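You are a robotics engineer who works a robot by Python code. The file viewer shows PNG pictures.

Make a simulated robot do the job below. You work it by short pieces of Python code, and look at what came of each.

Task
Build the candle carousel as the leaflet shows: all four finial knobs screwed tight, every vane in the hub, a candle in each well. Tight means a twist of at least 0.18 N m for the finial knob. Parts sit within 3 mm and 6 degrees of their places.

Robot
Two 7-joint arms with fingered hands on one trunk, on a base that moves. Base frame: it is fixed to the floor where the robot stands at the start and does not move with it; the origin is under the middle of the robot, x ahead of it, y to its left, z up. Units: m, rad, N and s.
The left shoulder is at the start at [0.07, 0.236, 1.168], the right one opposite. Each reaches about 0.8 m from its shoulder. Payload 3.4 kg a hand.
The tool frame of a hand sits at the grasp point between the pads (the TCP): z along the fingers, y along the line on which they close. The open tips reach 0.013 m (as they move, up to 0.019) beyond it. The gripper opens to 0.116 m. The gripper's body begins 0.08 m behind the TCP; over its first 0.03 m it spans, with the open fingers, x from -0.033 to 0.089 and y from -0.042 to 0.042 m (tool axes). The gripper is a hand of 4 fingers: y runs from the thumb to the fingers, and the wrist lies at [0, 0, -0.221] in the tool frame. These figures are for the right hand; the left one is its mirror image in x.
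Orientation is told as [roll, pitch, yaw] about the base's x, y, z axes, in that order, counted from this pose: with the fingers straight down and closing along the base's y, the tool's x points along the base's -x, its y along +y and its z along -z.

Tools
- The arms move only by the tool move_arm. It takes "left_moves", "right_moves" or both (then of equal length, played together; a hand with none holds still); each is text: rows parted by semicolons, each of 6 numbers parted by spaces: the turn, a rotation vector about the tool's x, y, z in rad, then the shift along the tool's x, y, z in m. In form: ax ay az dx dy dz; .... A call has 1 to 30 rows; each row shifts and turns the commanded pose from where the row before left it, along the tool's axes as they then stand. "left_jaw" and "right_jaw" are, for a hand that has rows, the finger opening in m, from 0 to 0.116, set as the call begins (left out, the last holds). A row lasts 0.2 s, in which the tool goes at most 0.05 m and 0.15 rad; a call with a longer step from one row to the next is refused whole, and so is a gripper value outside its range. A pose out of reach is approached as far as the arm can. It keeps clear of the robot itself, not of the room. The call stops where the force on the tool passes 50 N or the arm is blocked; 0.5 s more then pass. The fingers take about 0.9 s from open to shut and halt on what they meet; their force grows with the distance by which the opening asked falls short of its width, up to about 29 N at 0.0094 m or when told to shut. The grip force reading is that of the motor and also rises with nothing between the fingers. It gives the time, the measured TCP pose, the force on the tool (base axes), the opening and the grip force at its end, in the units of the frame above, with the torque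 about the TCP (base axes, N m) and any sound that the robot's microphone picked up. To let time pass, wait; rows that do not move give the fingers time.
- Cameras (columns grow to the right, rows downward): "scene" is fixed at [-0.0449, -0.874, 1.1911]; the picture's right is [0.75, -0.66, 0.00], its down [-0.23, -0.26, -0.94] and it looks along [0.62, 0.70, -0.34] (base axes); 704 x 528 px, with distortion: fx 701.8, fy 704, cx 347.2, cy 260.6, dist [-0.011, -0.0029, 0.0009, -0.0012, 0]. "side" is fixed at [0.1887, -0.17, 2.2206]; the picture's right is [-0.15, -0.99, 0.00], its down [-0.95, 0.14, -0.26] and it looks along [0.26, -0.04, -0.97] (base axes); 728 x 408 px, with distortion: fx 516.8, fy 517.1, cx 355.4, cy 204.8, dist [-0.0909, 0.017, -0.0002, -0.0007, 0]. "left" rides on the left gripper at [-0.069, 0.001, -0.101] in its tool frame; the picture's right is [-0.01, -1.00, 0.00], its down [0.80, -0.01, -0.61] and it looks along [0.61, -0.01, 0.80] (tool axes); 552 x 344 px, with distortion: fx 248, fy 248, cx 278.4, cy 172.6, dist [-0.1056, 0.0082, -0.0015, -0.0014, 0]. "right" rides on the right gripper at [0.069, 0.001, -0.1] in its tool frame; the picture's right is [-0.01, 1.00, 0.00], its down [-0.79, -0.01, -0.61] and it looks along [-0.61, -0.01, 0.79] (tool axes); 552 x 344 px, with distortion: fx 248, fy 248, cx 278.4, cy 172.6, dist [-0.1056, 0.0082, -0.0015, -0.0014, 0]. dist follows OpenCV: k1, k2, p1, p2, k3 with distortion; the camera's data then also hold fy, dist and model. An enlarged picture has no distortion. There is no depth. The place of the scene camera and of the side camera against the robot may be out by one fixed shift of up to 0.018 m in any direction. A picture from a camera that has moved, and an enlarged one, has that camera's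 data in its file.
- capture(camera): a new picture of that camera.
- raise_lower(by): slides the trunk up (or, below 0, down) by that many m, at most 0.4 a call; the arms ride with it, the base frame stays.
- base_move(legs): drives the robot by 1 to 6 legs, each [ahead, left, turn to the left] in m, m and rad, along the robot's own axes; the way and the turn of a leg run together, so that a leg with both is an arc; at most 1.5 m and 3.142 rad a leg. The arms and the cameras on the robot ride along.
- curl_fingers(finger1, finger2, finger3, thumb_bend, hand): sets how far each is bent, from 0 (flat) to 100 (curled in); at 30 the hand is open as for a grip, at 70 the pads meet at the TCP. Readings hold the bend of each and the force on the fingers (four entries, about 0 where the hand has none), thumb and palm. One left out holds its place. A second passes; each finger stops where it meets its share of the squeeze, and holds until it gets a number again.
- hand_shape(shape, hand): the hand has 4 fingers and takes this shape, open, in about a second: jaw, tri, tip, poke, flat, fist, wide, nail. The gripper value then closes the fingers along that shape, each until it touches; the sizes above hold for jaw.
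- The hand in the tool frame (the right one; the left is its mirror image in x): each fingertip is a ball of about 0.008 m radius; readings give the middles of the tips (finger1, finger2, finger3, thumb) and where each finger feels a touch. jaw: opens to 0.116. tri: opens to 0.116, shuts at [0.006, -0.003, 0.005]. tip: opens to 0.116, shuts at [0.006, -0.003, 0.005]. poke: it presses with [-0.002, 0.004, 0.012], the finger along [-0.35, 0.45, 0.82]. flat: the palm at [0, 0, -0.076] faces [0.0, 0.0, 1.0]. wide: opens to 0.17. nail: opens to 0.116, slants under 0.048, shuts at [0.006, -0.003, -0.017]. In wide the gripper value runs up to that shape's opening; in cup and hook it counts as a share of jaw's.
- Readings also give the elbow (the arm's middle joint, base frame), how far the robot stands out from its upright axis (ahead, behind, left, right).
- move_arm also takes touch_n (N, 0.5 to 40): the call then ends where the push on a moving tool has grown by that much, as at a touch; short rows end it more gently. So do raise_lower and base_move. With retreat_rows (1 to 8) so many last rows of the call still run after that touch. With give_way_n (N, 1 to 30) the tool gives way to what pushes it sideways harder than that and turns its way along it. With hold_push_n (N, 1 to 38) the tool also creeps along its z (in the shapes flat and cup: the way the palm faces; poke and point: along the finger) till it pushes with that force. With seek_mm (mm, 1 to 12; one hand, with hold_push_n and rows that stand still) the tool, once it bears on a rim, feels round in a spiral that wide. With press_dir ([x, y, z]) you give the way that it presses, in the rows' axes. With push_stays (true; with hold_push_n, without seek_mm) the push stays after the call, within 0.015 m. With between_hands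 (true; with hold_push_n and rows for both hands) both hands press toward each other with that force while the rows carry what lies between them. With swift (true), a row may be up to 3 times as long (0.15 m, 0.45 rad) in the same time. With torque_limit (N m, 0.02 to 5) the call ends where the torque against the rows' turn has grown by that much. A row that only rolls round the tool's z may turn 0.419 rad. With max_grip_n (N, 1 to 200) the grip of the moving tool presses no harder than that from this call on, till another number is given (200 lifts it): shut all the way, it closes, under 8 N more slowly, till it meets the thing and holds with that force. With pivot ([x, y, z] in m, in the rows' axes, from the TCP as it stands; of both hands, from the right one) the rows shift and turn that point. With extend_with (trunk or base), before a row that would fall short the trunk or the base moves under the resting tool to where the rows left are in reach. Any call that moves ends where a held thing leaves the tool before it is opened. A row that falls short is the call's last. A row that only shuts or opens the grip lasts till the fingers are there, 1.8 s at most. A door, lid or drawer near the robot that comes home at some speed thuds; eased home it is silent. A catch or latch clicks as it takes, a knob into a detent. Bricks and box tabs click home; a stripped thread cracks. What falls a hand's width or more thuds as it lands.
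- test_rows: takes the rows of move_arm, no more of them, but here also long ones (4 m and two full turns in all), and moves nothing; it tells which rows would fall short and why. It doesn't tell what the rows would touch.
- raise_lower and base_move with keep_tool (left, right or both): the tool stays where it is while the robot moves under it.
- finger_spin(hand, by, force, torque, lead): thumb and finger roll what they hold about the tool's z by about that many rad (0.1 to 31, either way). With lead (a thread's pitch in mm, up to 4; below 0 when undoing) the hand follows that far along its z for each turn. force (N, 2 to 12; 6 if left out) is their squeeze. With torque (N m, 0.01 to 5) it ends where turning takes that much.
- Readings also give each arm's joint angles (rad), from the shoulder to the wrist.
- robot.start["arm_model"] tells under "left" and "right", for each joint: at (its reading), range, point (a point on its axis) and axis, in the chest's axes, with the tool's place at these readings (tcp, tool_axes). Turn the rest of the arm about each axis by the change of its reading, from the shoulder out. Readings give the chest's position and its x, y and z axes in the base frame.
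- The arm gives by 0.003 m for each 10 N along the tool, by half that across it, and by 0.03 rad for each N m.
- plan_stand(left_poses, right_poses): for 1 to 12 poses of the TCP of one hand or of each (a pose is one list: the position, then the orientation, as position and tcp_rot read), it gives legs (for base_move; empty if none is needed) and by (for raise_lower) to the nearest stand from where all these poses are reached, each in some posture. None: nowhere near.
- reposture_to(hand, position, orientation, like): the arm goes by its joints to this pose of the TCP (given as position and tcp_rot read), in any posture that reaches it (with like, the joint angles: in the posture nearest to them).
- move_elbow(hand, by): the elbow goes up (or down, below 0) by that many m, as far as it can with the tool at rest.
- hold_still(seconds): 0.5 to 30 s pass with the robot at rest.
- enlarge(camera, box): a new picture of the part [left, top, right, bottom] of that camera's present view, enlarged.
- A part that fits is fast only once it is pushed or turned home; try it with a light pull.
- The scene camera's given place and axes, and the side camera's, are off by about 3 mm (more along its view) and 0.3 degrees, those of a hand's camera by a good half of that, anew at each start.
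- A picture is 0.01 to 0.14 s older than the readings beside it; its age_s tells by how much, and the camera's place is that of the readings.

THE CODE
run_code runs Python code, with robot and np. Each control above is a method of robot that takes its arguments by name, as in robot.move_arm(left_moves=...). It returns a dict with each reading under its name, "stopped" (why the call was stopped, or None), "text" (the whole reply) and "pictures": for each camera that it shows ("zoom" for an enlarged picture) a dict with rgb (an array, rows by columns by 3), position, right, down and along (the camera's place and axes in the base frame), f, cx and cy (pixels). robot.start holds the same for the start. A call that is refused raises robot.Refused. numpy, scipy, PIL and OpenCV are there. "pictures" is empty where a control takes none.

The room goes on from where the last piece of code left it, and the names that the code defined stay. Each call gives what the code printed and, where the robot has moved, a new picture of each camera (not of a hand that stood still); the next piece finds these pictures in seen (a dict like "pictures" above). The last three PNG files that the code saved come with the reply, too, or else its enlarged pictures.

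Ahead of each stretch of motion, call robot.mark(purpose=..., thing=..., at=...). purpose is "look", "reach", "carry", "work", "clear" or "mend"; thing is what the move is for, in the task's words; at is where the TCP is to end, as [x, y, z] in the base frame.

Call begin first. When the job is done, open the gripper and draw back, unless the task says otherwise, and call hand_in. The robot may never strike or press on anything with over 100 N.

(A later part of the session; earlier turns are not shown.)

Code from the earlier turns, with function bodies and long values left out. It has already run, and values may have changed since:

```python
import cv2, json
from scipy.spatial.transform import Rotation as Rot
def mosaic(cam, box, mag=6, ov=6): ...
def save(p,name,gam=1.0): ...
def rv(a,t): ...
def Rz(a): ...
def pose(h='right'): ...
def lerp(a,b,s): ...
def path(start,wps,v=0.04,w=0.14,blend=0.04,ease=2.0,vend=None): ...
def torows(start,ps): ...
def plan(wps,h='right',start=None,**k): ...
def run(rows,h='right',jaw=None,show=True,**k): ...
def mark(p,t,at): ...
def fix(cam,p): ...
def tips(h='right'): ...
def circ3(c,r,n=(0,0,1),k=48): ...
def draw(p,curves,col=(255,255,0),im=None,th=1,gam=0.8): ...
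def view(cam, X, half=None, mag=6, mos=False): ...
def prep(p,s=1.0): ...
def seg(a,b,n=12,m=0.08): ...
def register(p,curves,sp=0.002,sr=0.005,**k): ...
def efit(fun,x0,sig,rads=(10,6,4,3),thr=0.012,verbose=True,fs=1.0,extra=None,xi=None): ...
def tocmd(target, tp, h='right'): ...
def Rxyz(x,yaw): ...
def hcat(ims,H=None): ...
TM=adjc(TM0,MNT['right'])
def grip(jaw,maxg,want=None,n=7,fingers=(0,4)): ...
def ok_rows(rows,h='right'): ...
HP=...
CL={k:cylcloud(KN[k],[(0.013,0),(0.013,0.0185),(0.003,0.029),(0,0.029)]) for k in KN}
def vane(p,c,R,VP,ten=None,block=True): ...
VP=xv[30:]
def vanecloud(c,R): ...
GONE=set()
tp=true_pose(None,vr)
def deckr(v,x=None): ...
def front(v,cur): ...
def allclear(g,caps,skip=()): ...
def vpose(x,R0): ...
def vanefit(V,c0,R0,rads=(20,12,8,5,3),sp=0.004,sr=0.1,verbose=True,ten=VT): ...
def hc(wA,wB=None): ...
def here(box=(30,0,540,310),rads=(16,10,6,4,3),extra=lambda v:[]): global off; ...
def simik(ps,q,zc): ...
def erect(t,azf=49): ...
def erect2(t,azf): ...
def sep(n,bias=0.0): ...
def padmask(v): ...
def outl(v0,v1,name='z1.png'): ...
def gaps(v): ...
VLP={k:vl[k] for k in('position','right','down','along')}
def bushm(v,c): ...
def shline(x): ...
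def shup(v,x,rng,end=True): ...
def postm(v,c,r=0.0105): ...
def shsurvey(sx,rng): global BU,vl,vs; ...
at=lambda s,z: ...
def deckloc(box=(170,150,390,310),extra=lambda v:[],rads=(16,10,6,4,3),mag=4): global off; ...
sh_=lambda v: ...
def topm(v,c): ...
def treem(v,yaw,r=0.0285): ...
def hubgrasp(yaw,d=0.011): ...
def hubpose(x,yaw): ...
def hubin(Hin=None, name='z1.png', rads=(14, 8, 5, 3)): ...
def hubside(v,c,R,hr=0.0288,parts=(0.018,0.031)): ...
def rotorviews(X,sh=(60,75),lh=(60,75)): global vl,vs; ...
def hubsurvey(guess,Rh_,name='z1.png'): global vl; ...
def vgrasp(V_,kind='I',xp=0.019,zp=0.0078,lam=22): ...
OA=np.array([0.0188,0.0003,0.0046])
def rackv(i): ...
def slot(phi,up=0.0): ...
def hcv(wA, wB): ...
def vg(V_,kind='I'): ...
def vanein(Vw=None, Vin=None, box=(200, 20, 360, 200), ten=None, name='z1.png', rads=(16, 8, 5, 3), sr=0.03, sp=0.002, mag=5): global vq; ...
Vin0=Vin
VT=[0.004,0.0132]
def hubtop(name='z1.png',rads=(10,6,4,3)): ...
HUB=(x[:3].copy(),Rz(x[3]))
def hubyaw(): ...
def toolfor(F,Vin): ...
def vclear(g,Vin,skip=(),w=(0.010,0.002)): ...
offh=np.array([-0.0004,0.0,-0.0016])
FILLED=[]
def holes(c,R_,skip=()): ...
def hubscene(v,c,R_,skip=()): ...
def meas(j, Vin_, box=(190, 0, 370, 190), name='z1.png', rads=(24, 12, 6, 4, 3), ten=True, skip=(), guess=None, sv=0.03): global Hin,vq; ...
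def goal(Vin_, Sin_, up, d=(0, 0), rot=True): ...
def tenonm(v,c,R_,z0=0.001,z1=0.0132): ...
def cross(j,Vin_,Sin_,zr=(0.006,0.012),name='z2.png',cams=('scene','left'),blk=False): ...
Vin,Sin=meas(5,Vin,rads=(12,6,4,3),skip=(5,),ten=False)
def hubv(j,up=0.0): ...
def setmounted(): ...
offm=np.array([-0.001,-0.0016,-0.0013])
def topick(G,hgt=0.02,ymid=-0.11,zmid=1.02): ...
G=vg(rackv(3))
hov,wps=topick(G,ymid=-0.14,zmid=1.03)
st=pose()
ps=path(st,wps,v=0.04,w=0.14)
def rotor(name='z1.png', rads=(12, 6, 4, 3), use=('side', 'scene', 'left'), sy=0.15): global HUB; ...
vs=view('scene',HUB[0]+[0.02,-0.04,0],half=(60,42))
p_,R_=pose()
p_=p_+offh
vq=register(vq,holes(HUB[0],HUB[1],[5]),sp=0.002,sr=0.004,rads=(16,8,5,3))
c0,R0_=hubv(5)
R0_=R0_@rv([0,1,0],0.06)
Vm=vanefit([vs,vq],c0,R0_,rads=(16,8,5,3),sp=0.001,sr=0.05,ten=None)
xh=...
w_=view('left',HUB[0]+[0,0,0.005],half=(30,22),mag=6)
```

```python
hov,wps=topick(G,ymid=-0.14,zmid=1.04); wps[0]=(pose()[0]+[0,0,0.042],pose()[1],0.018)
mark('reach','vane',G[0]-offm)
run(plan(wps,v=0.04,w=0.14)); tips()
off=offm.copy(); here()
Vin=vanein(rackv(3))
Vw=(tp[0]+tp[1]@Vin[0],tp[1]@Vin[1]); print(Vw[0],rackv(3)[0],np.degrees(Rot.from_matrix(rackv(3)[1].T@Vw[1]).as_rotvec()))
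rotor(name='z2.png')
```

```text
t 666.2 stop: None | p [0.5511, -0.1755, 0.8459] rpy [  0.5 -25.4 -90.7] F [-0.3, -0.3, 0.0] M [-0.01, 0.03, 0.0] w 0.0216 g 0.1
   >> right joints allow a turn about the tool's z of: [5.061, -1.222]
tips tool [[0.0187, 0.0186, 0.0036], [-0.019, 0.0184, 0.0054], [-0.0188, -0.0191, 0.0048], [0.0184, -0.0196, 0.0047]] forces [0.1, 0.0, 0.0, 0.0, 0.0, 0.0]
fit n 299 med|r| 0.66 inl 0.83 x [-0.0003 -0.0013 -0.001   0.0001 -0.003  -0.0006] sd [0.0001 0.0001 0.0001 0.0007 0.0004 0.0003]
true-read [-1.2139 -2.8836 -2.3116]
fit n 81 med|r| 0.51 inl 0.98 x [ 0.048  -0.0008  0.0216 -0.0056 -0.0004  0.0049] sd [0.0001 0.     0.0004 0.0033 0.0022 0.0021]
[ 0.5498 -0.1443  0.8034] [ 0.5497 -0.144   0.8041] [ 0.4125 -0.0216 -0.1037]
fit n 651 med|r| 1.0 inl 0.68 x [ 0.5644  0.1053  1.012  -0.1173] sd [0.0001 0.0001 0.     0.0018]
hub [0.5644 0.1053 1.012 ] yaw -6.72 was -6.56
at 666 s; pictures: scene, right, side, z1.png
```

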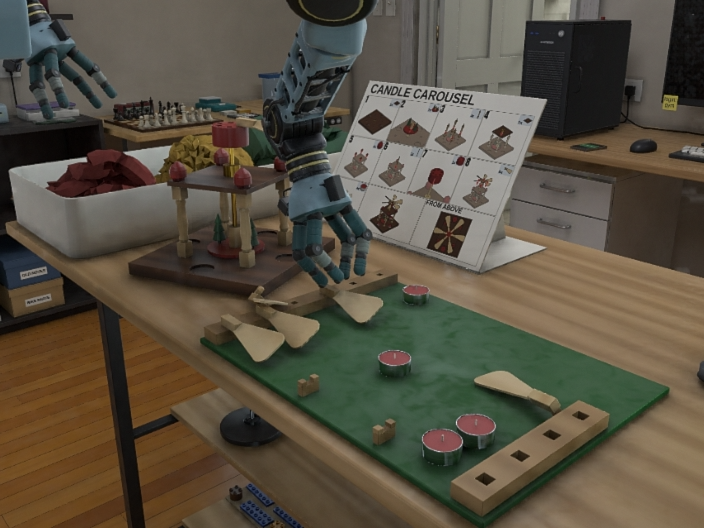

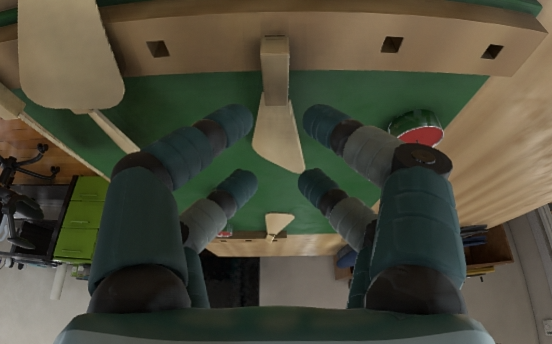

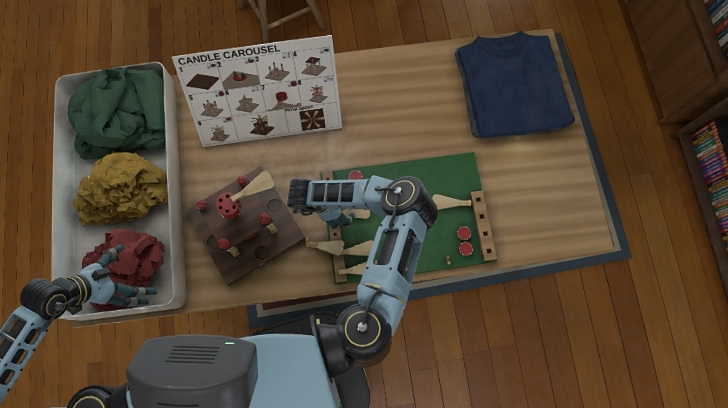

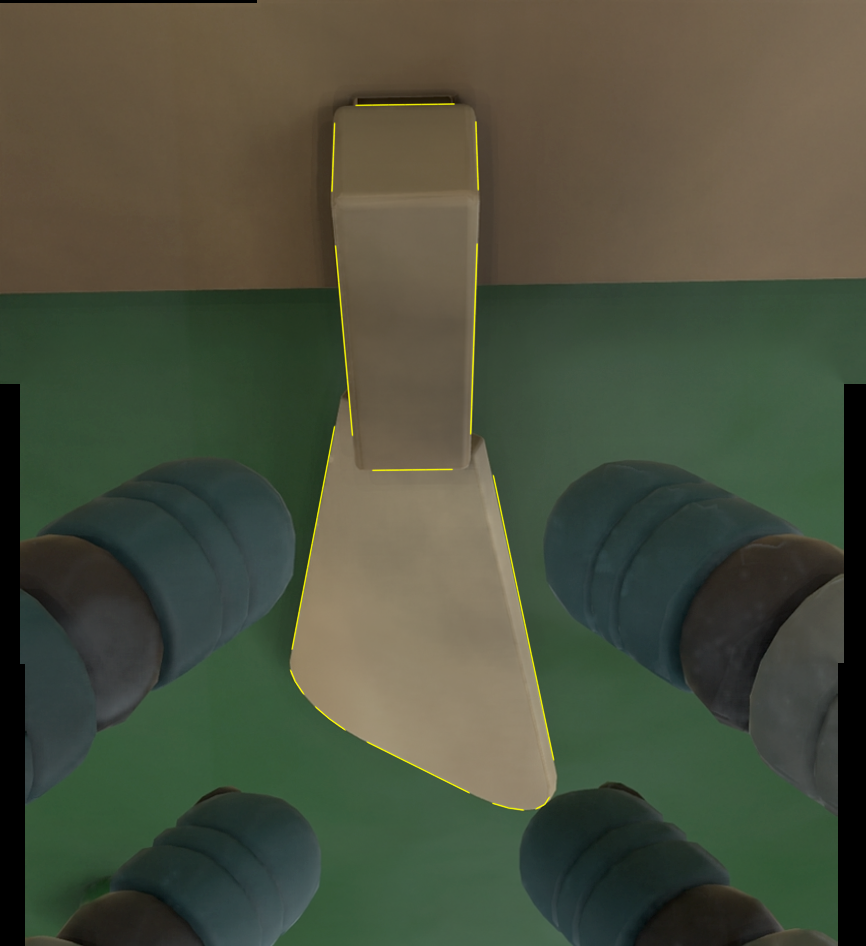

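```python
def pickrack(i,G,kind='I'):
    global Vin,Vin0
    tg=tocmd(G,tp)
    mark('reach','vane',tg[0])
    r=run(plan([(tg[0]+[0,0,0.012],tg[1],0.005),tg],v=0.008,ease=1.0),touch_n=3)
    here(); e=1000*rackv(i)[1].T@(tp[0]+tp[1]@OA-rackv(i)[0]); print('pair A in vane',e)
    if abs(e[1])>1.3 or not 6<e[2]<9.3 or not 16.5<e[0]<21.5: print('off'); return False
    if not grip(0.004,14,n=6): return False
    here(); Vin0=vanein(rackv(i),box=(200,40,360,220),name=None)
    st=pose(); mark('carry','vane',HUB[0])
    run(plan([(st[0]+[0,0,0.024],st[1])],v=0.007,ease=1.0),touch_n=5); tips()
    Vin=vanein(Vin=Vin0,box=(200,30,360,200),ten=VT,sr=0.04)
    print('change',1000*(Vin[0]-Vin0[0]),np.degrees(Rot.from_matrix(Vin0[1].T@Vin[1]).as_rotvec()),'pair A in vane',1000*Vin[1].T@(OA-Vin[0]))
    GONE.add(f'v{i}'); return True
ok=pickrack(3,G)
```

```text
t 667.7 stop: None | p [0.5501, -0.1758, 0.8264] rpy [  0.  -25.2 -90.6] F [0.4, 0.0, -0.6] M [-0.01, -0.02, -0.01] w 0.0216 g 0.1
   >> right joints allow a turn about the tool's z of: [5.411, -1.222]
fit n 256 med|r| 0.66 inl 0.82 x [ 0.0001  0.0005 -0.      0.0018 -0.0016  0.0015] sd [0.0001 0.0001 0.0001 0.0005 0.0004 0.0005]
true-read [-0.8626 -2.2781 -2.53  ]
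pair A in vane [18.7432  0.1207  8.1986]
t 669.6 stop: None | p [0.5498, -0.1759, 0.8261] rpy [  0.  -25.2 -90.5] F [-1.2, -0.1, -0.1] M [-0.03, -0.01, 0.05] w 0.0075 g 10.5
   >> right joints allow a turn about the tool's z of: [5.411, -1.222]
tips tool [[0.0195, 0.0132, 0.0036], [-0.0195, 0.0053, 0.0019], [-0.0187, -0.0053, 0.0019], [0.0187, -0.0097, 0.004]] forces [9.0, 0.0, 0.0, 0.1, 10.0, 0.0]
fit n 217 med|r| 0.84 inl 0.71 x [-0.0003  0.      0.0001  0.0015 -0.0017  0.0003] sd [0.0001 0.0001 0.0001 0.0006 0.0004 0.0006]
true-read [-0.995  -2.1819 -2.6374]
fit n 60 med|r| 0.52 inl 0.88 x [ 0.0392  0.0006  0.0032 -0.0057 -0.0371 -0.0304] sd [0.0001 0.0001 0.0003 0.0045 0.0028 0.0026]
t 671.2 stop: None | p [0.5503, -0.1758, 0.8497] rpy [  0.1 -25.2 -90.6] F [0.8, -0.1, -0.2] M [0.0, -0.01, -0.01] w 0.0075 g 11.2
   >> right joints allow a turn about the tool's z of: [5.061, -1.222]
tips tool [[0.0195, 0.0132, 0.0036], [-0.0195, 0.0053, 0.0019], [-0.0187, -0.0053, 0.0019], [0.0187, -0.0097, 0.004]] forces [9.8, 0.0, 0.0, 0.0, 9.8, 0.0]
fit n 67 med|r| 0.46 inl 0.91 x [0.0392 0.0011 0.0027 0.0103 0.0192 0.0143] sd [0.0001 0.     0.0003 0.0031 0.0026 0.0017]
change [ 0.0089  0.443  -0.5244] [-0.1584  1.1124 -0.9862] pair A in vane [19.1748 -1.1329  7.1364]
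at 671 s; pictures: scene, right, side, z1.png
```

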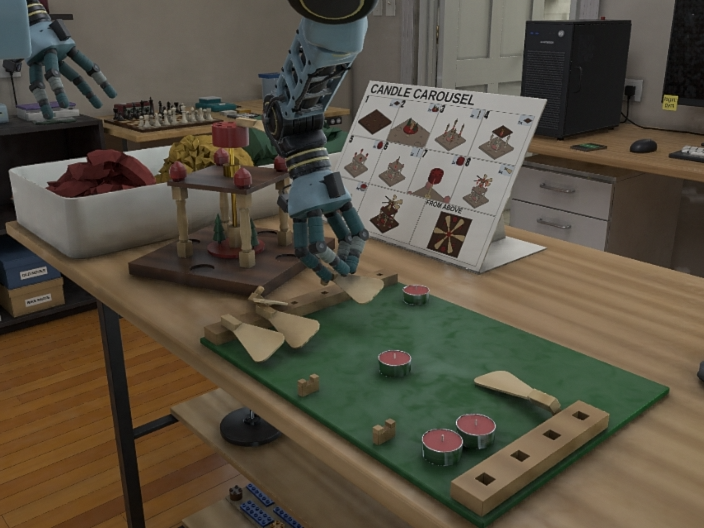

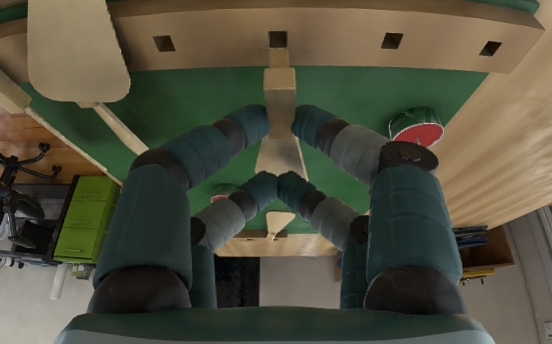

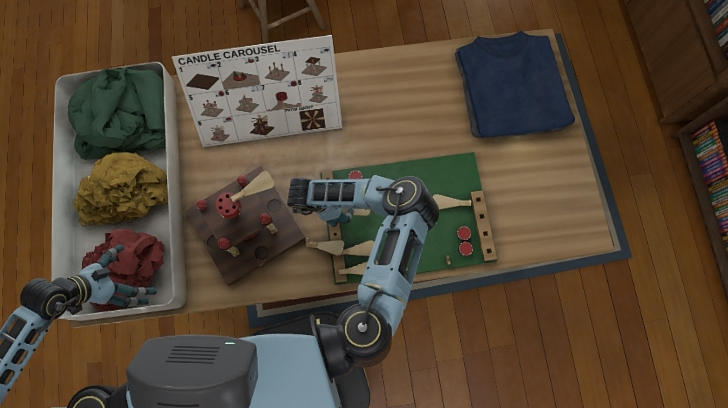

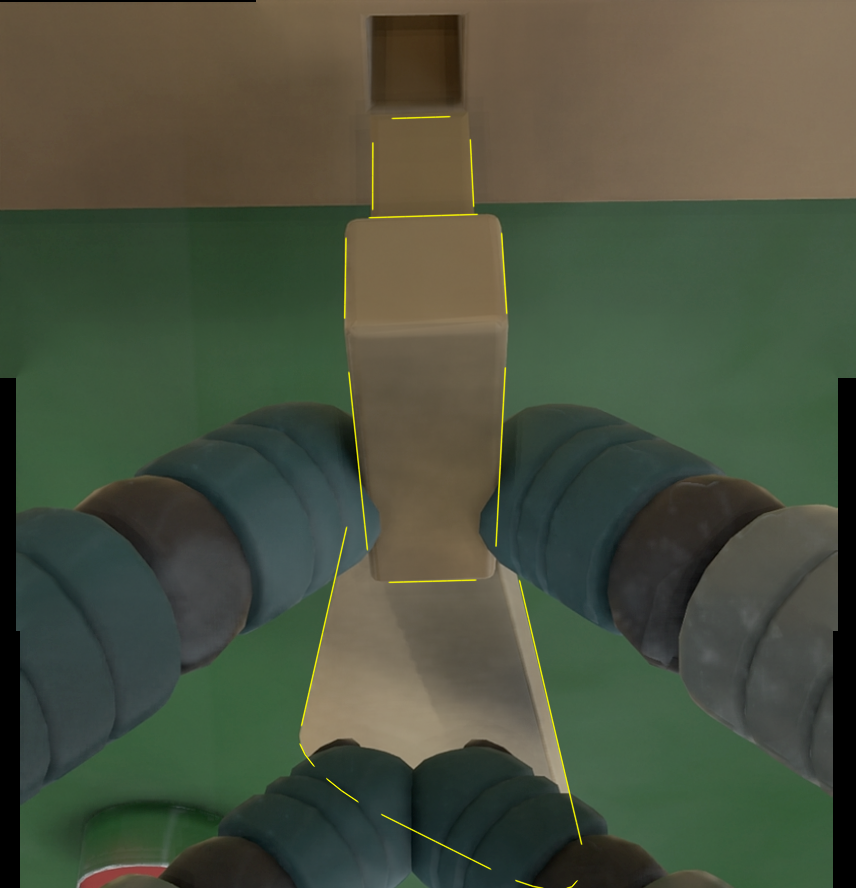

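```python
def hubv(j,up=0.0): Rs=HUB[1]@Rz(j*np.pi/3); return HUB[0]+Rs@[0.019,0,up],Rs
DROOP=0.055
def hubscene(v,c,R_,skip=()):
    cur=holes(c,R_,list(FILLED)+list(skip))
    for j in FILLED: cur+=vane(v,c+R_@Rz(j*np.pi/3)@[0.0193,0,0.0005],R_@Rz(j*np.pi/3)@rv([0,1,0],0.04),VP)
    return front(v,cur)
def carrypath(j,mid,frac=0.45,up=0.0225,pre=0.02):
    T1=toolfor(hubv(j,up),Vin); T1=(T1[0]-offh,T1[1]); st=pose()
    d=np.array(mid)-T1[0]; d[2]=0; d/=np.linalg.norm(d)
    wps=[(st[0]+[0,0,0.03],st[1],0.02),(np.array(mid),lerp(st,T1,frac)[1],0.06),(T1[0]+d*0.02+[0,0,pre],T1[1],0.025),T1]
    return path(st,wps,v=0.04,w=0.12)
j=4; offh=np.array([0.0,-0.001,-0.0006]); st=pose()
ps=carrypath(j,[0.535,-0.13,1.04])
for p_ in ps: print(np.round(p_[0],3),vclear(p_,Vin))
print(ok_rows(torows(st,ps)))
```

```text
[ 0.55  -0.176  0.863] ([('rack', 38.1), ('m5', 38.6)], [('rack', 26.6), ('w2', 74.2)])
[ 0.549 -0.173  0.888] ([('m5', 52.5), ('knobs', 55.4)], [('rack', 52.3), ('v1', 83.5)])
[ 0.546 -0.163  0.926] ([('m5', 35.7), ('knobs', 60.5)], [('rack', 89.6), ('v1', 103.8)])
[ 0.542 -0.152  0.963] ([('m5', 28.1), ('knobs', 78.8)], [('m5', 123.7), ('deck', 124.4)])
[ 0.539 -0.14   1.   ] ([('m5', 45.9), ('hubup', 99.1)], [('m5', 102.4), ('knobs', 118.5)])
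[ 0.536 -0.117  1.031] ([('m5', 65.6), ('hubup', 100.1)], [('m5', 81.1), ('knobs', 108.1)])
[ 0.534 -0.083  1.049] ([('m5', 69.6), ('hubup', 96.0)], [('m5', 56.3), ('knobs', 91.9)])
[ 0.533 -0.045  1.057] ([('m5', 52.4), ('knobs', 91.0)], [('m5', 38.7), ('knobs', 75.5)])
[ 0.533 -0.007  1.064] ([('m5', 47.3), ('hubup', 72.5)], [('m5', 32.6), ('hubup', 55.2)])
[0.532 0.032 1.071] ([('m5', 40.9), ('hubup', 50.1)], [('m5', 22.5), ('hubup', 30.5)])
[0.531 0.056 1.064] ([('m5', 27.8), ('hubup', 34.0)], [('m5', 10.6), ('hubup', 18.9)])
[0.531 0.065 1.055] ([('m5', 19.0), ('hubup', 23.3)], [('m5', 5.8), ('hubup', 9.7)])
True
at 671 s; pictures: scene, side
```

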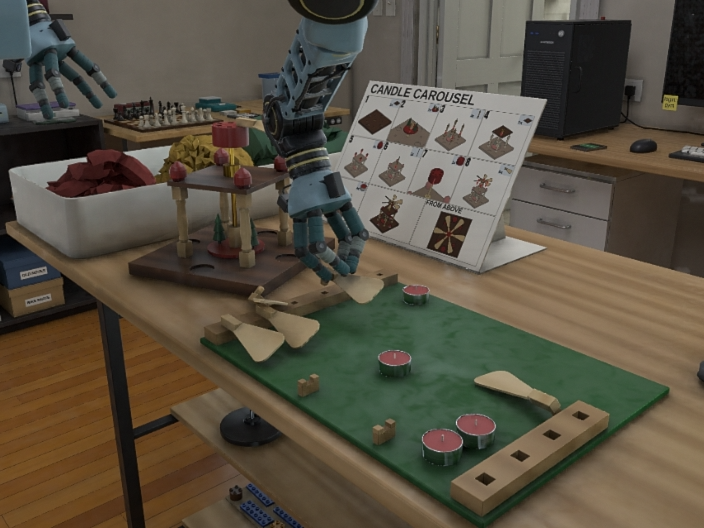

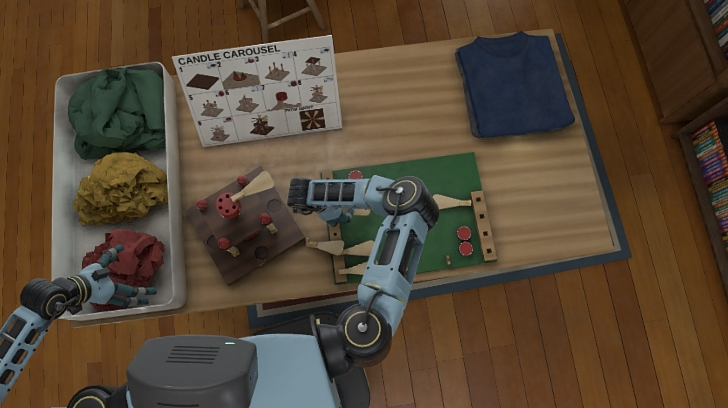

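```python
def meas(j,Vin_,box=(170,0,390,190),name='z1.png',rads=(24,12,6,4,3),ten=True,skip=(),guess=None,sv=0.02):
    global vq,Hin,offh
    p,R_=pose(); pr=p.copy(); p=p+offh
    H0=guess or (R_.T@(HUB[0]-p),R_.T@HUB[1])
    vq=fix('right',mosaic('right',list(box),mag=5)); vq.update(TM); prep(vq)
    xv=efit(lambda x:[(vq,vane(vq,*vpose(x,Vin_[1]),VP,VT if ten else None))],np.r_[Vin_[0],0,0,0],[0.0005]*3+[0.01,sv,0.015],rads=(12,6,4,3),verbose=False); V_=vpose(xv,Vin_[1])
    hp=lambda x:(x[:3],H0[1]@Rot.from_rotvec(x[3:]).as_matrix())
    xh=efit(lambda x:[(vq,hubscene(vq,*hp(x),skip))],np.r_[H0[0],0,0,0],[0.002]*3+[0.015,0.015,0.06],rads=rads); Hin=hp(xh)
    offh=HUB[0]-R_@Hin[0]-pr
    Rs=Hin[1]@Rz(j*np.pi/3); cs=Hin[0]+Rs@[0.019,0,0]
    tipp=Rs.T@(V_[0]-V_[1][:,2]*0.0135-cs); org=Rs.T@(V_[0]-cs)
    print('tenon tip in slot',np.round(1000*tipp,2),'origin',np.round(1000*org,2),'rot',np.round(np.degrees(Rot.from_matrix(Rs.T@V_[1]).as_rotvec()),2),'| in-hand change',np.round(1000*(V_[0]-Vin_[0]),2),np.round(np.degrees(Rot.from_matrix(Vin_[1].T@V_[1]).as_rotvec()),2),'offh',np.round(1000*offh,1))
    if name: save(draw(vq,vane(vq,*V_,VP,VT if ten else None),col=(0,255,255),im=draw(vq,hubscene(vq,*Hin,skip))),name)
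    return V_,(cs,Rs)
def two(): 
    v_=view('scene',HUB[0]+[0,0,0.01],half=(60,45)); w_=view('left',HUB[0]+[0,0,0.01],half=(50,40),mag=6); save(hcat([v_['rgb'],w_['rgb']],600),'z2.png')
ps=carrypath(j,[0.535,-0.135,1.04],pre=0.024)
mark('carry','vane',toolfor(hubv(j),Vin)[0])
run(torows(st,ps)); tips()
Vin,Sin=meas(j,Vin); cross(j,Vin,Sin)
```

```text
t 674.6 stop: None | p [0.5305, 0.0633, 1.0532] rpy [   0.4  -26.  -127.4] F [-0.4, 1.3, -0.5] M [0.0, 0.0, 0.0] w 0.0076 g 11.5
   >> right joints allow a turn about the tool's z of: [4.538, -1.745]
tips tool [[0.0195, 0.0132, 0.0036], [-0.0195, 0.0053, 0.0019], [-0.0187, -0.0053, 0.0019], [0.0187, -0.0097, 0.004]] forces [9.6, 0.0, 0.0, 0.0, 9.6, 0.0]
fit n 77 med|r| 0.54 inl 0.84 x [ 0.0672  0.003   0.0134  0.0188 -0.0112  0.0328] sd [0.     0.0001 0.0002 0.0057 0.0038 0.003 ]
tenon tip in slot [ 0.97 -2.52  8.88] origin [ 0.93 -2.49 22.38] rot [-0.09 -0.17 -2.68] | in-hand change [-0.    0.36 -0.04] [ 0.15  1.19 -1.15] offh [-1.7  0.4  0.2]
scene dir in slot [-0.08  1.  ] tip lateral -1.95 (hand cam says -2.59 ) hub shift [-0.68  0.12]
left dir in slot [ 0.94 -0.35] tip lateral 1.24 (hand cam says 1.8 ) hub shift [0.68 0.21]
at 675 s; pictures: scene, right, side, z1.png, z2.png
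```

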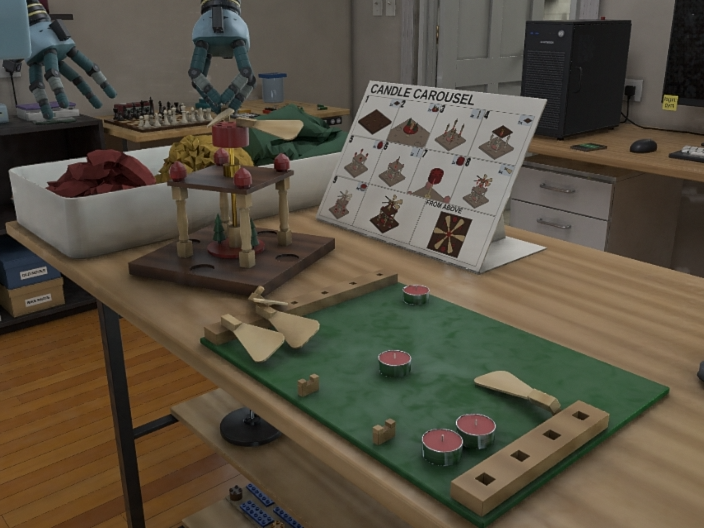

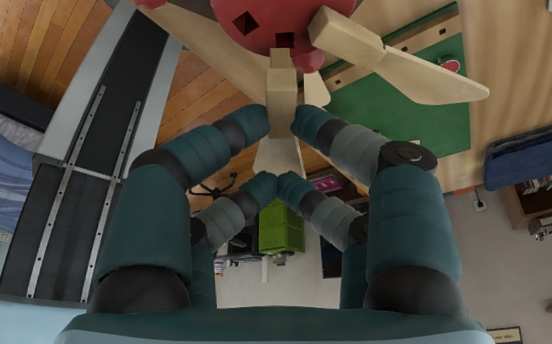

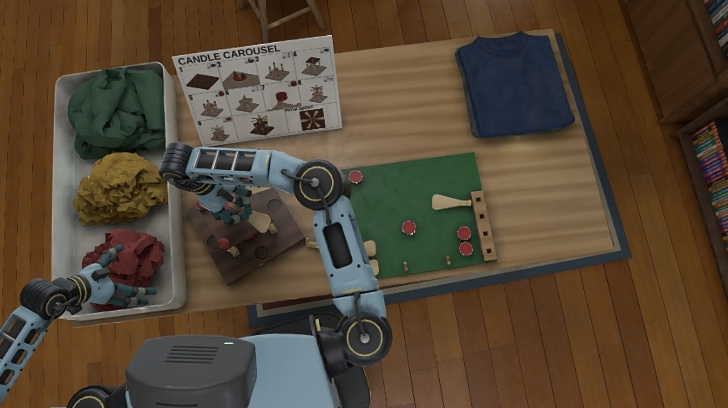

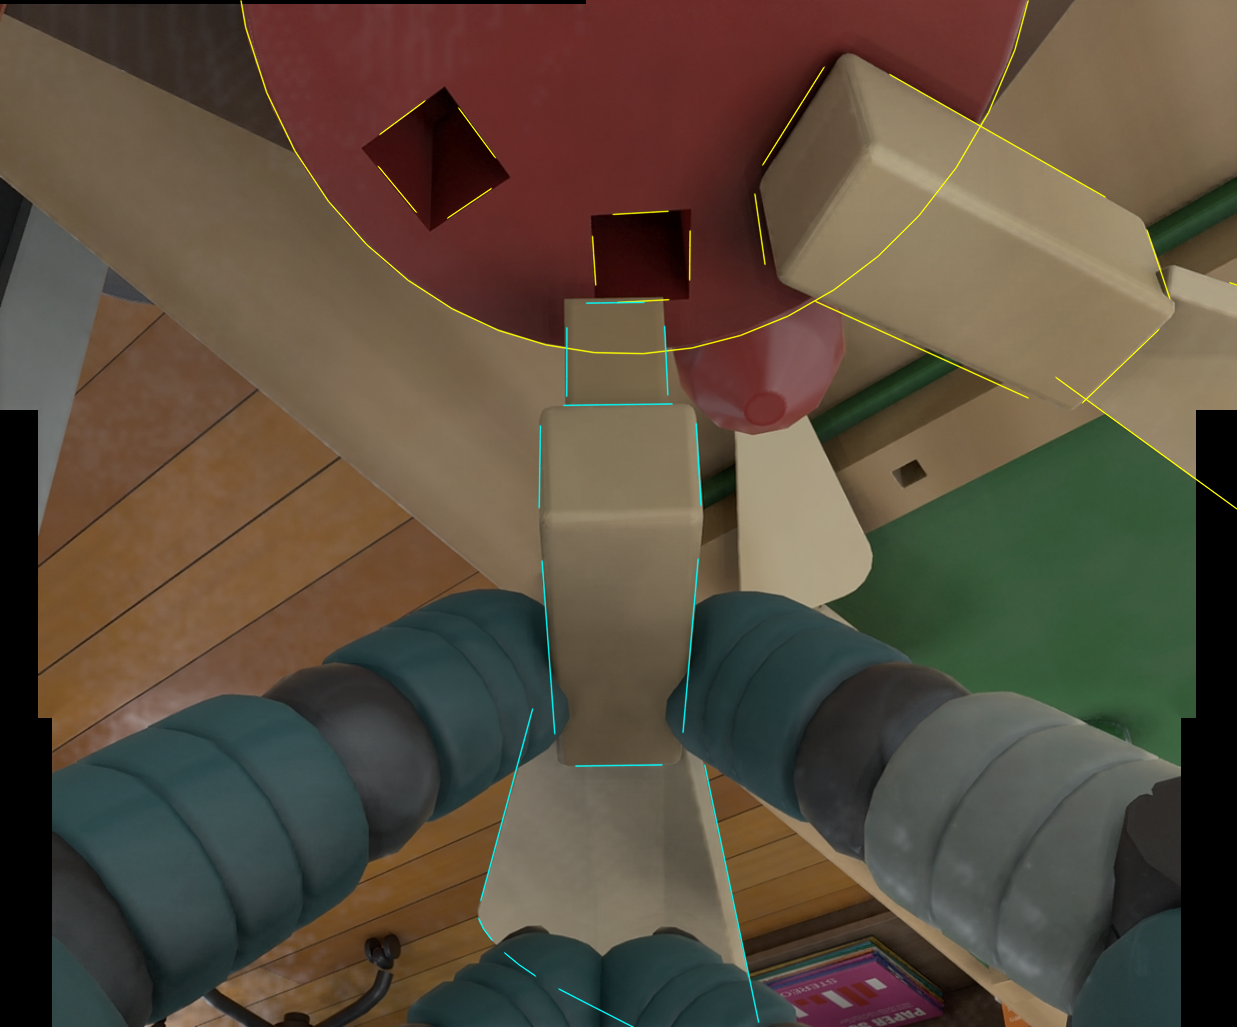

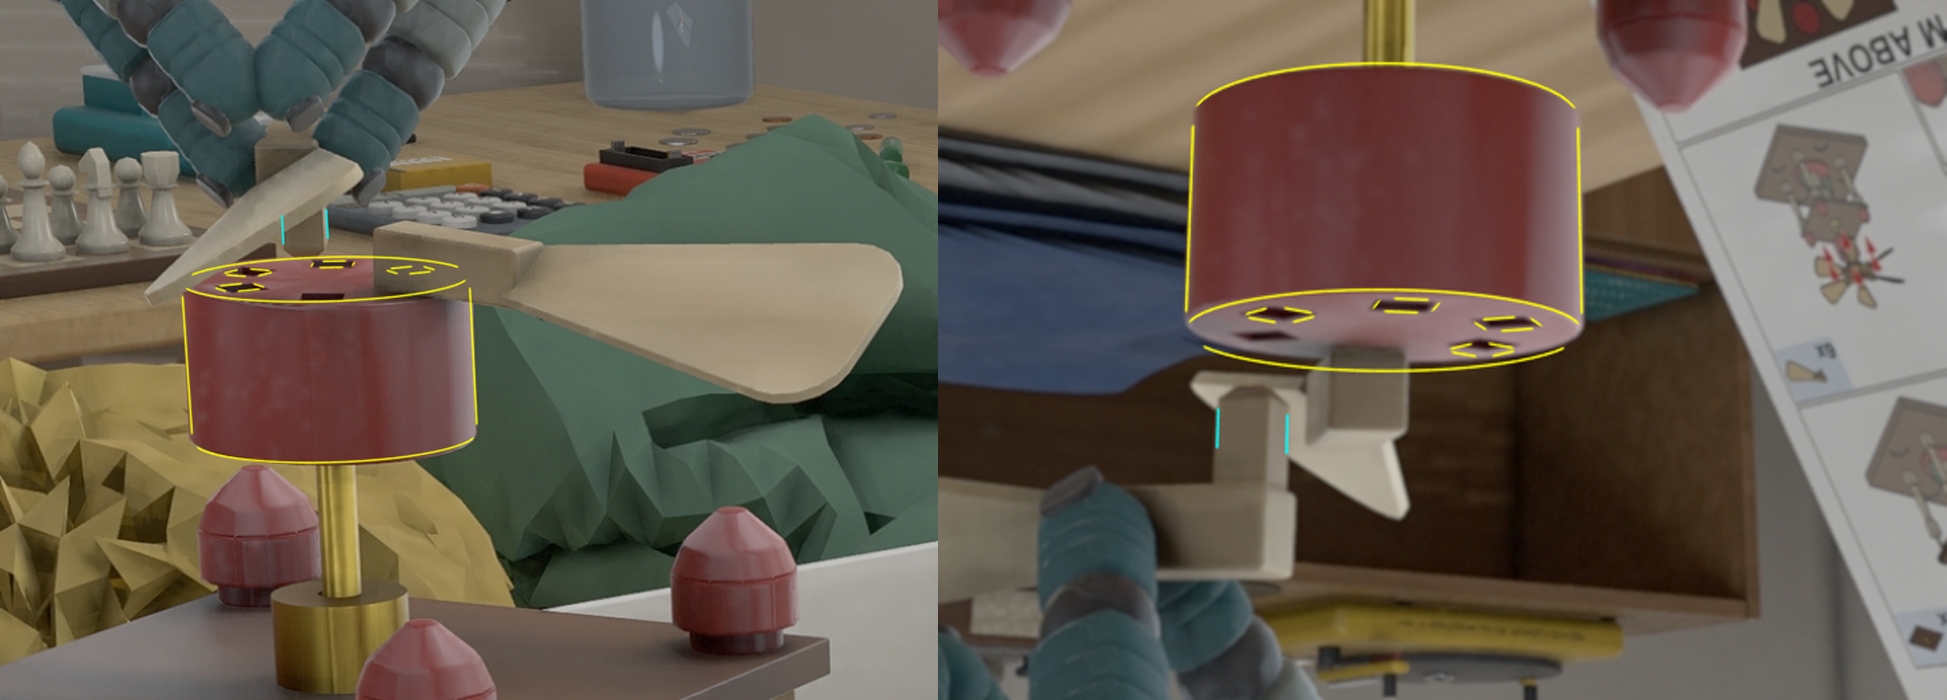

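```python
USEV=False
def hubscene(v,c,R_,skip=()):
    cur=holes(c,R_,list(FILLED)+list(skip))
    if USEV:
        for j in FILLED: cur+=vane(v,c+R_@Rz(j*np.pi/3)@[0.0193,0,0.0005],R_@Rz(j*np.pi/3)@rv([0,1,0],0.04),VP)
    return front(v,cur)
Vin,Sin=meas(j,Vin,name=None)
def syncyaw():
    global HUB
    Rw_=pose()[1]@Hin[1]; HUB=(HUB[0],Rz(np.arctan2(Rw_[1,0],Rw_[0,0]))); setmounted(); print('hub yaw',round(hubyaw(),2))
syncyaw()
tg=goal(Vin,Sin,0.0172)
run(plan([tg],v=0.003,w=0.02,ease=1.0),touch_n=2)
Vin,Sin=meas(j,Vin,rads=(12,6,4,3)); cross(j,Vin,Sin)
```

```text
fit n 45 med|r| 0.67 inl 0.87 x [ 0.0672  0.0029  0.0137  0.0193 -0.008   0.035 ] sd [0.0001 0.0001 0.0003 0.0088 0.0082 0.0067]
tenon tip in slot [ 0.82 -2.54  9.16] origin [ 0.81 -2.56 22.66] rot [ 0.05 -0.04 -2.82] | in-hand change [ 0.01  0.   -0.06] [-0.04  0.05 -0.01] offh [-1.6  0.5  0.5]
hub yaw -4.72
t 676.0 stop: None | p [0.5338, 0.0624, 1.0481] rpy [   0.4  -25.8 -124.8] F [-0.2, -0.1, -0.5] M [-0.04, 0.02, 0.02] w 0.0076 g 11.5
   >> right joints allow a turn about the tool's z of: [4.538, -1.745]
fit n 28 med|r| 0.87 inl 0.71 x [ 0.0644  0.0005  0.0073  0.003  -0.0106  0.0389] sd [0.0001 0.0002 0.0006 0.0107 0.0102 0.0091]
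tenon tip in slot [0.79 0.04 2.16] origin [ 0.96  0.18 15.66] rot [-0.61  0.71 -2.43] | in-hand change [ 0.45 -0.01 -0.44] [-0.05 -0.15  0.03] offh [-1.2 -1.8 -1.5]
scene dir in slot [-0.05  1.  ] tip lateral 0.5 (hand cam says -0.0 ) hub shift [-0.56 -0.34]
left dir in slot [ 0.92 -0.39] tip lateral -0.22 (hand cam says 0.72 ) hub shift [0.42 0.22]
at 676 s; pictures: scene, right, side, z1.png, z2.png
```

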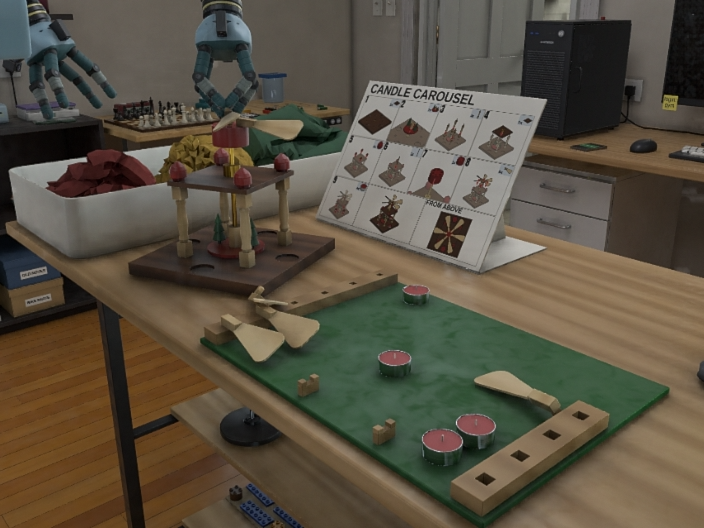

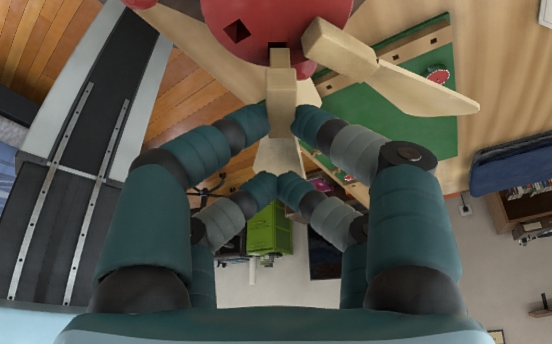

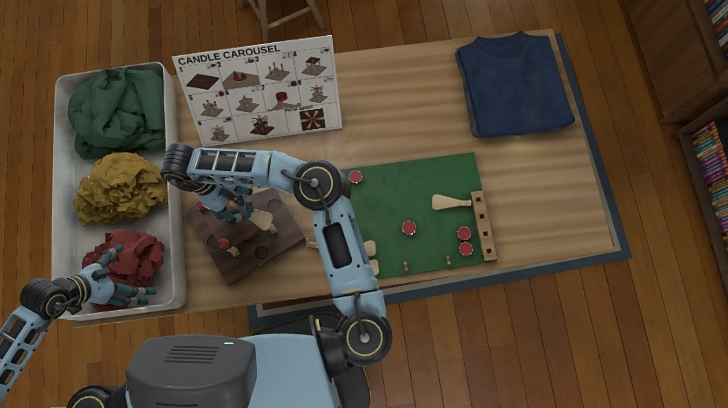

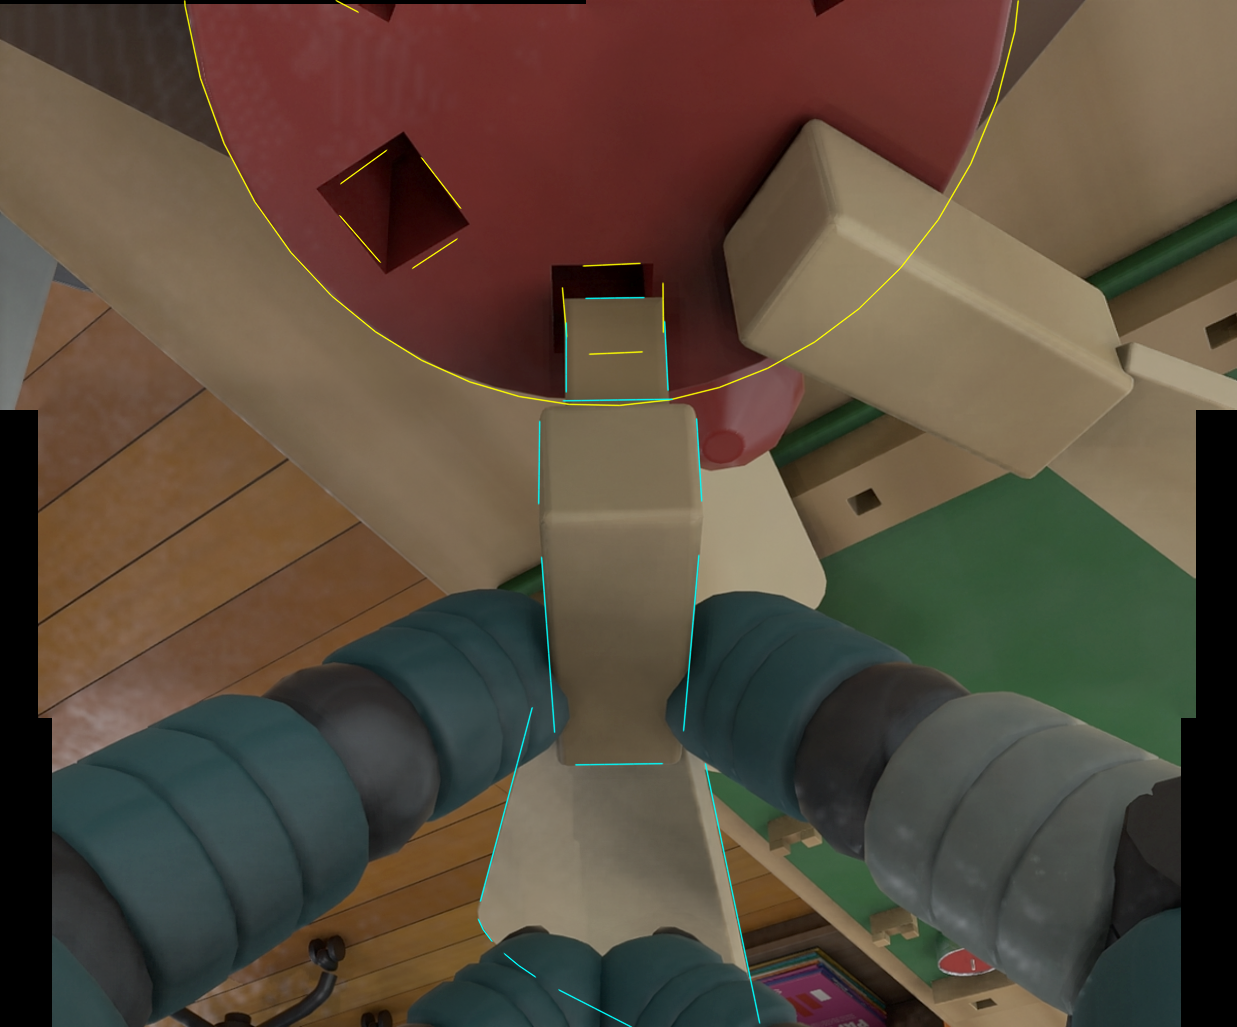

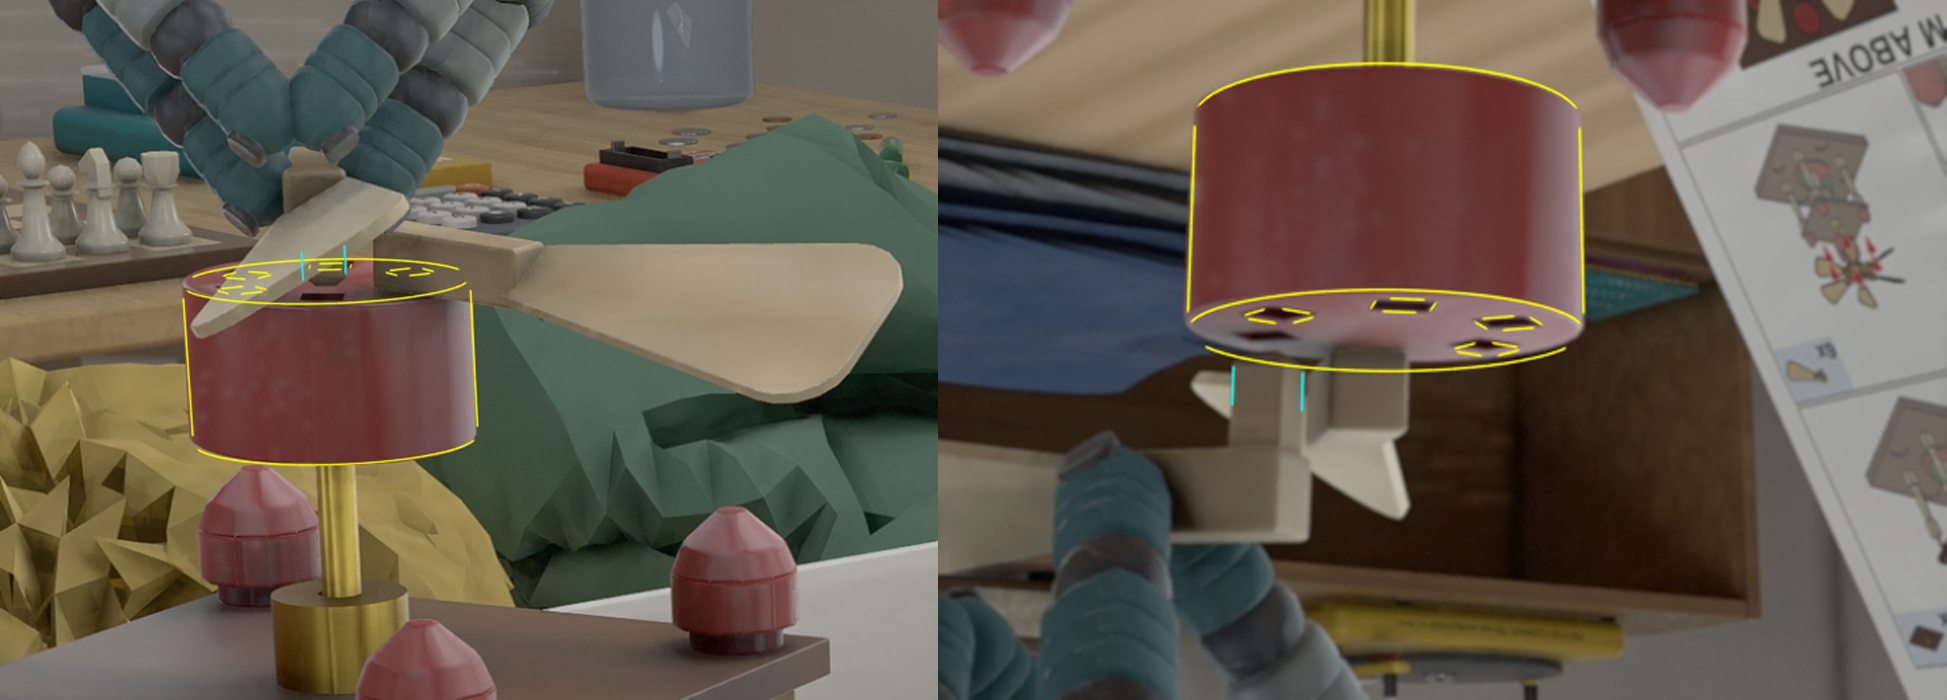

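```python
def hubscene(v,c,R_,skip=(),inner=()):
    cur=holes(c,R_,list(FILLED)+list(skip)+list(INNER))
    for j in INNER:
        if j not in skip: cur.append(c+seg(np.array([HP[0]-HP[1],-HP[1],0]),np.array([HP[0]-HP[1],HP[1],0]),6,0.1)@(R_@Rz(j*np.pi/3)).T)
    if USEV:
        for j in FILLED: cur+=vane(v,c+R_@Rz(j*np.pi/3)@[0.0193,0,0.0005],R_@Rz(j*np.pi/3)@rv([0,1,0],0.04),VP)
    cur[0]=circ3(c,HP[2],R_[:,2],k=90)
    return front(v,cur)
INNER=[j]; offh=np.array([-0.0012,0,0])
Vin,Sin=meas(j,Vin,rads=(24,16,10,6,4,3)); cross(j,Vin,Sin,name=None,cams=('left',))
```

```text
fit n 58 med|r| 0.69 inl 0.74 x [0.0643 0.0004 0.0089 0.0264 0.0004 0.0013] sd [0.0001 0.0001 0.0002 0.0076 0.0059 0.0079]
tenon tip in slot [-0.21  0.86  3.87] origin [-0.24  0.74 17.37] rot [ 0.55 -0.12 -0.25] | in-hand change [ 0.03 -0.   -0.08] [-0.04  0.02  0.01] offh [-0.5 -1.2 -0.1]
left dir in slot [ 0.92 -0.39] tip lateral -0.31 (hand cam says -0.53 ) hub shift [0.42 0.23]
at 676 s; pictures: z1.png
```

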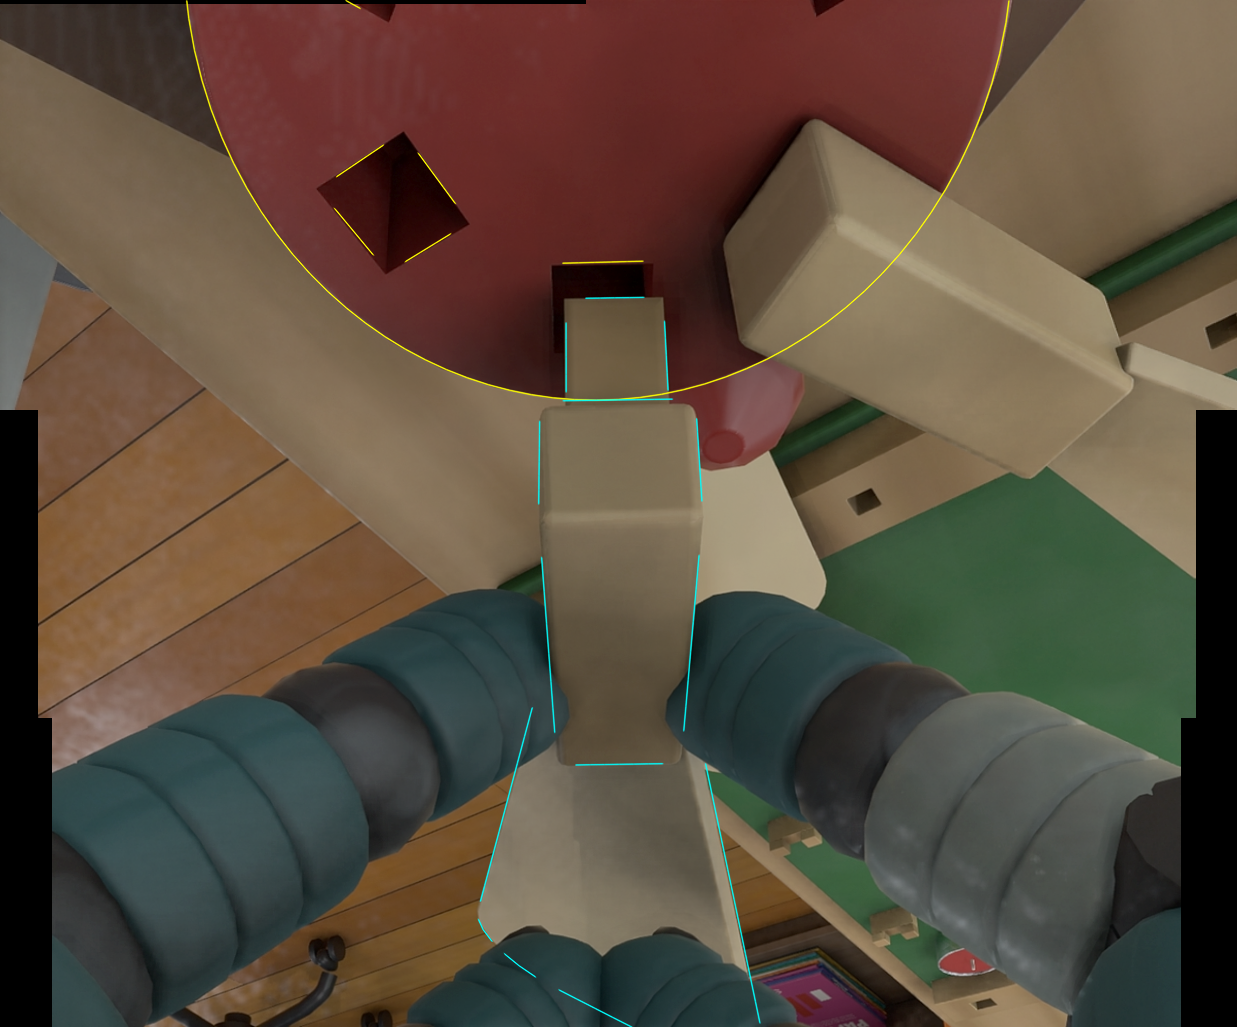

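```python
def insert(j,gain=0.7,end=-0.0007,touch=2.2):
    global Vin,Sin
    e=Sin[1].T@(Vin[0]-Vin[1][:,2]*0.0135-Sin[0]); d=(1-gain)*e[:2]; z0=(Sin[1].T@(Vin[0]-Sin[0]))[2]
    zs=[z0-0.0007,z0-0.002,z0-0.004,z0-0.007,0.007,0.004,0.002,0.0005,end]
    ps=[goal(Vin,Sin,z,d) for z in zs]
    mark('work','vane',ps[-1][0])
    r=run(torows(pose(),ps),touch_n=touch); tips()
    Vin,Sin=meas(j,Vin,rads=(16,10,6,4,3),skip=(j,),ten=False,sv=0.04); two()
insert(j)
```

```text
t 677.8 stop: stopped in row 7 (right hand): the force on the tool changed by as much as was asked; the commanded pose now lies on the row's line, as far along as the tool got | p [0.5341, 0.0622, 1.0407] rpy [   0.1  -25.7 -124.4] F [0.1, -0.2, 0.3] M [0.01, 0.03, 0.02] w 0.0073 g 11.9
   >> right joints allow a turn about the tool's z of: [4.538, -1.745] / stopped in row 7 (right hand): the force on the tool changed by as much as was asked; the commanded pose now lies on the row's line, as far along as the tool got
tips tool [[0.019, 0.012, 0.0038], [-0.0195, 0.0053, 0.0019], [-0.0187, -0.0053, 0.0019], [0.0188, -0.0098, 0.0042]] forces [10.6, 0.0, 0.0, 0.0, 10.5, 0.0]
fit n 61 med|r| 0.49 inl 0.82 x [ 0.0625  0.0006  0.0018  0.0207  0.0036 -0.0022] sd [0.     0.     0.0001 0.0035 0.0038 0.0026]
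tenon tip in slot [ 1.67  0.25 -3.93] origin [1.35 0.16 9.57] rot [ 0.34 -1.34  1.66] | in-hand change [ 0.31 -0.65  0.31] [ 0.11 -1.71  1.53] offh [-1.6 -2.4 -0. ]
at 678 s; pictures: scene, right, side, z1.png, z2.png
```

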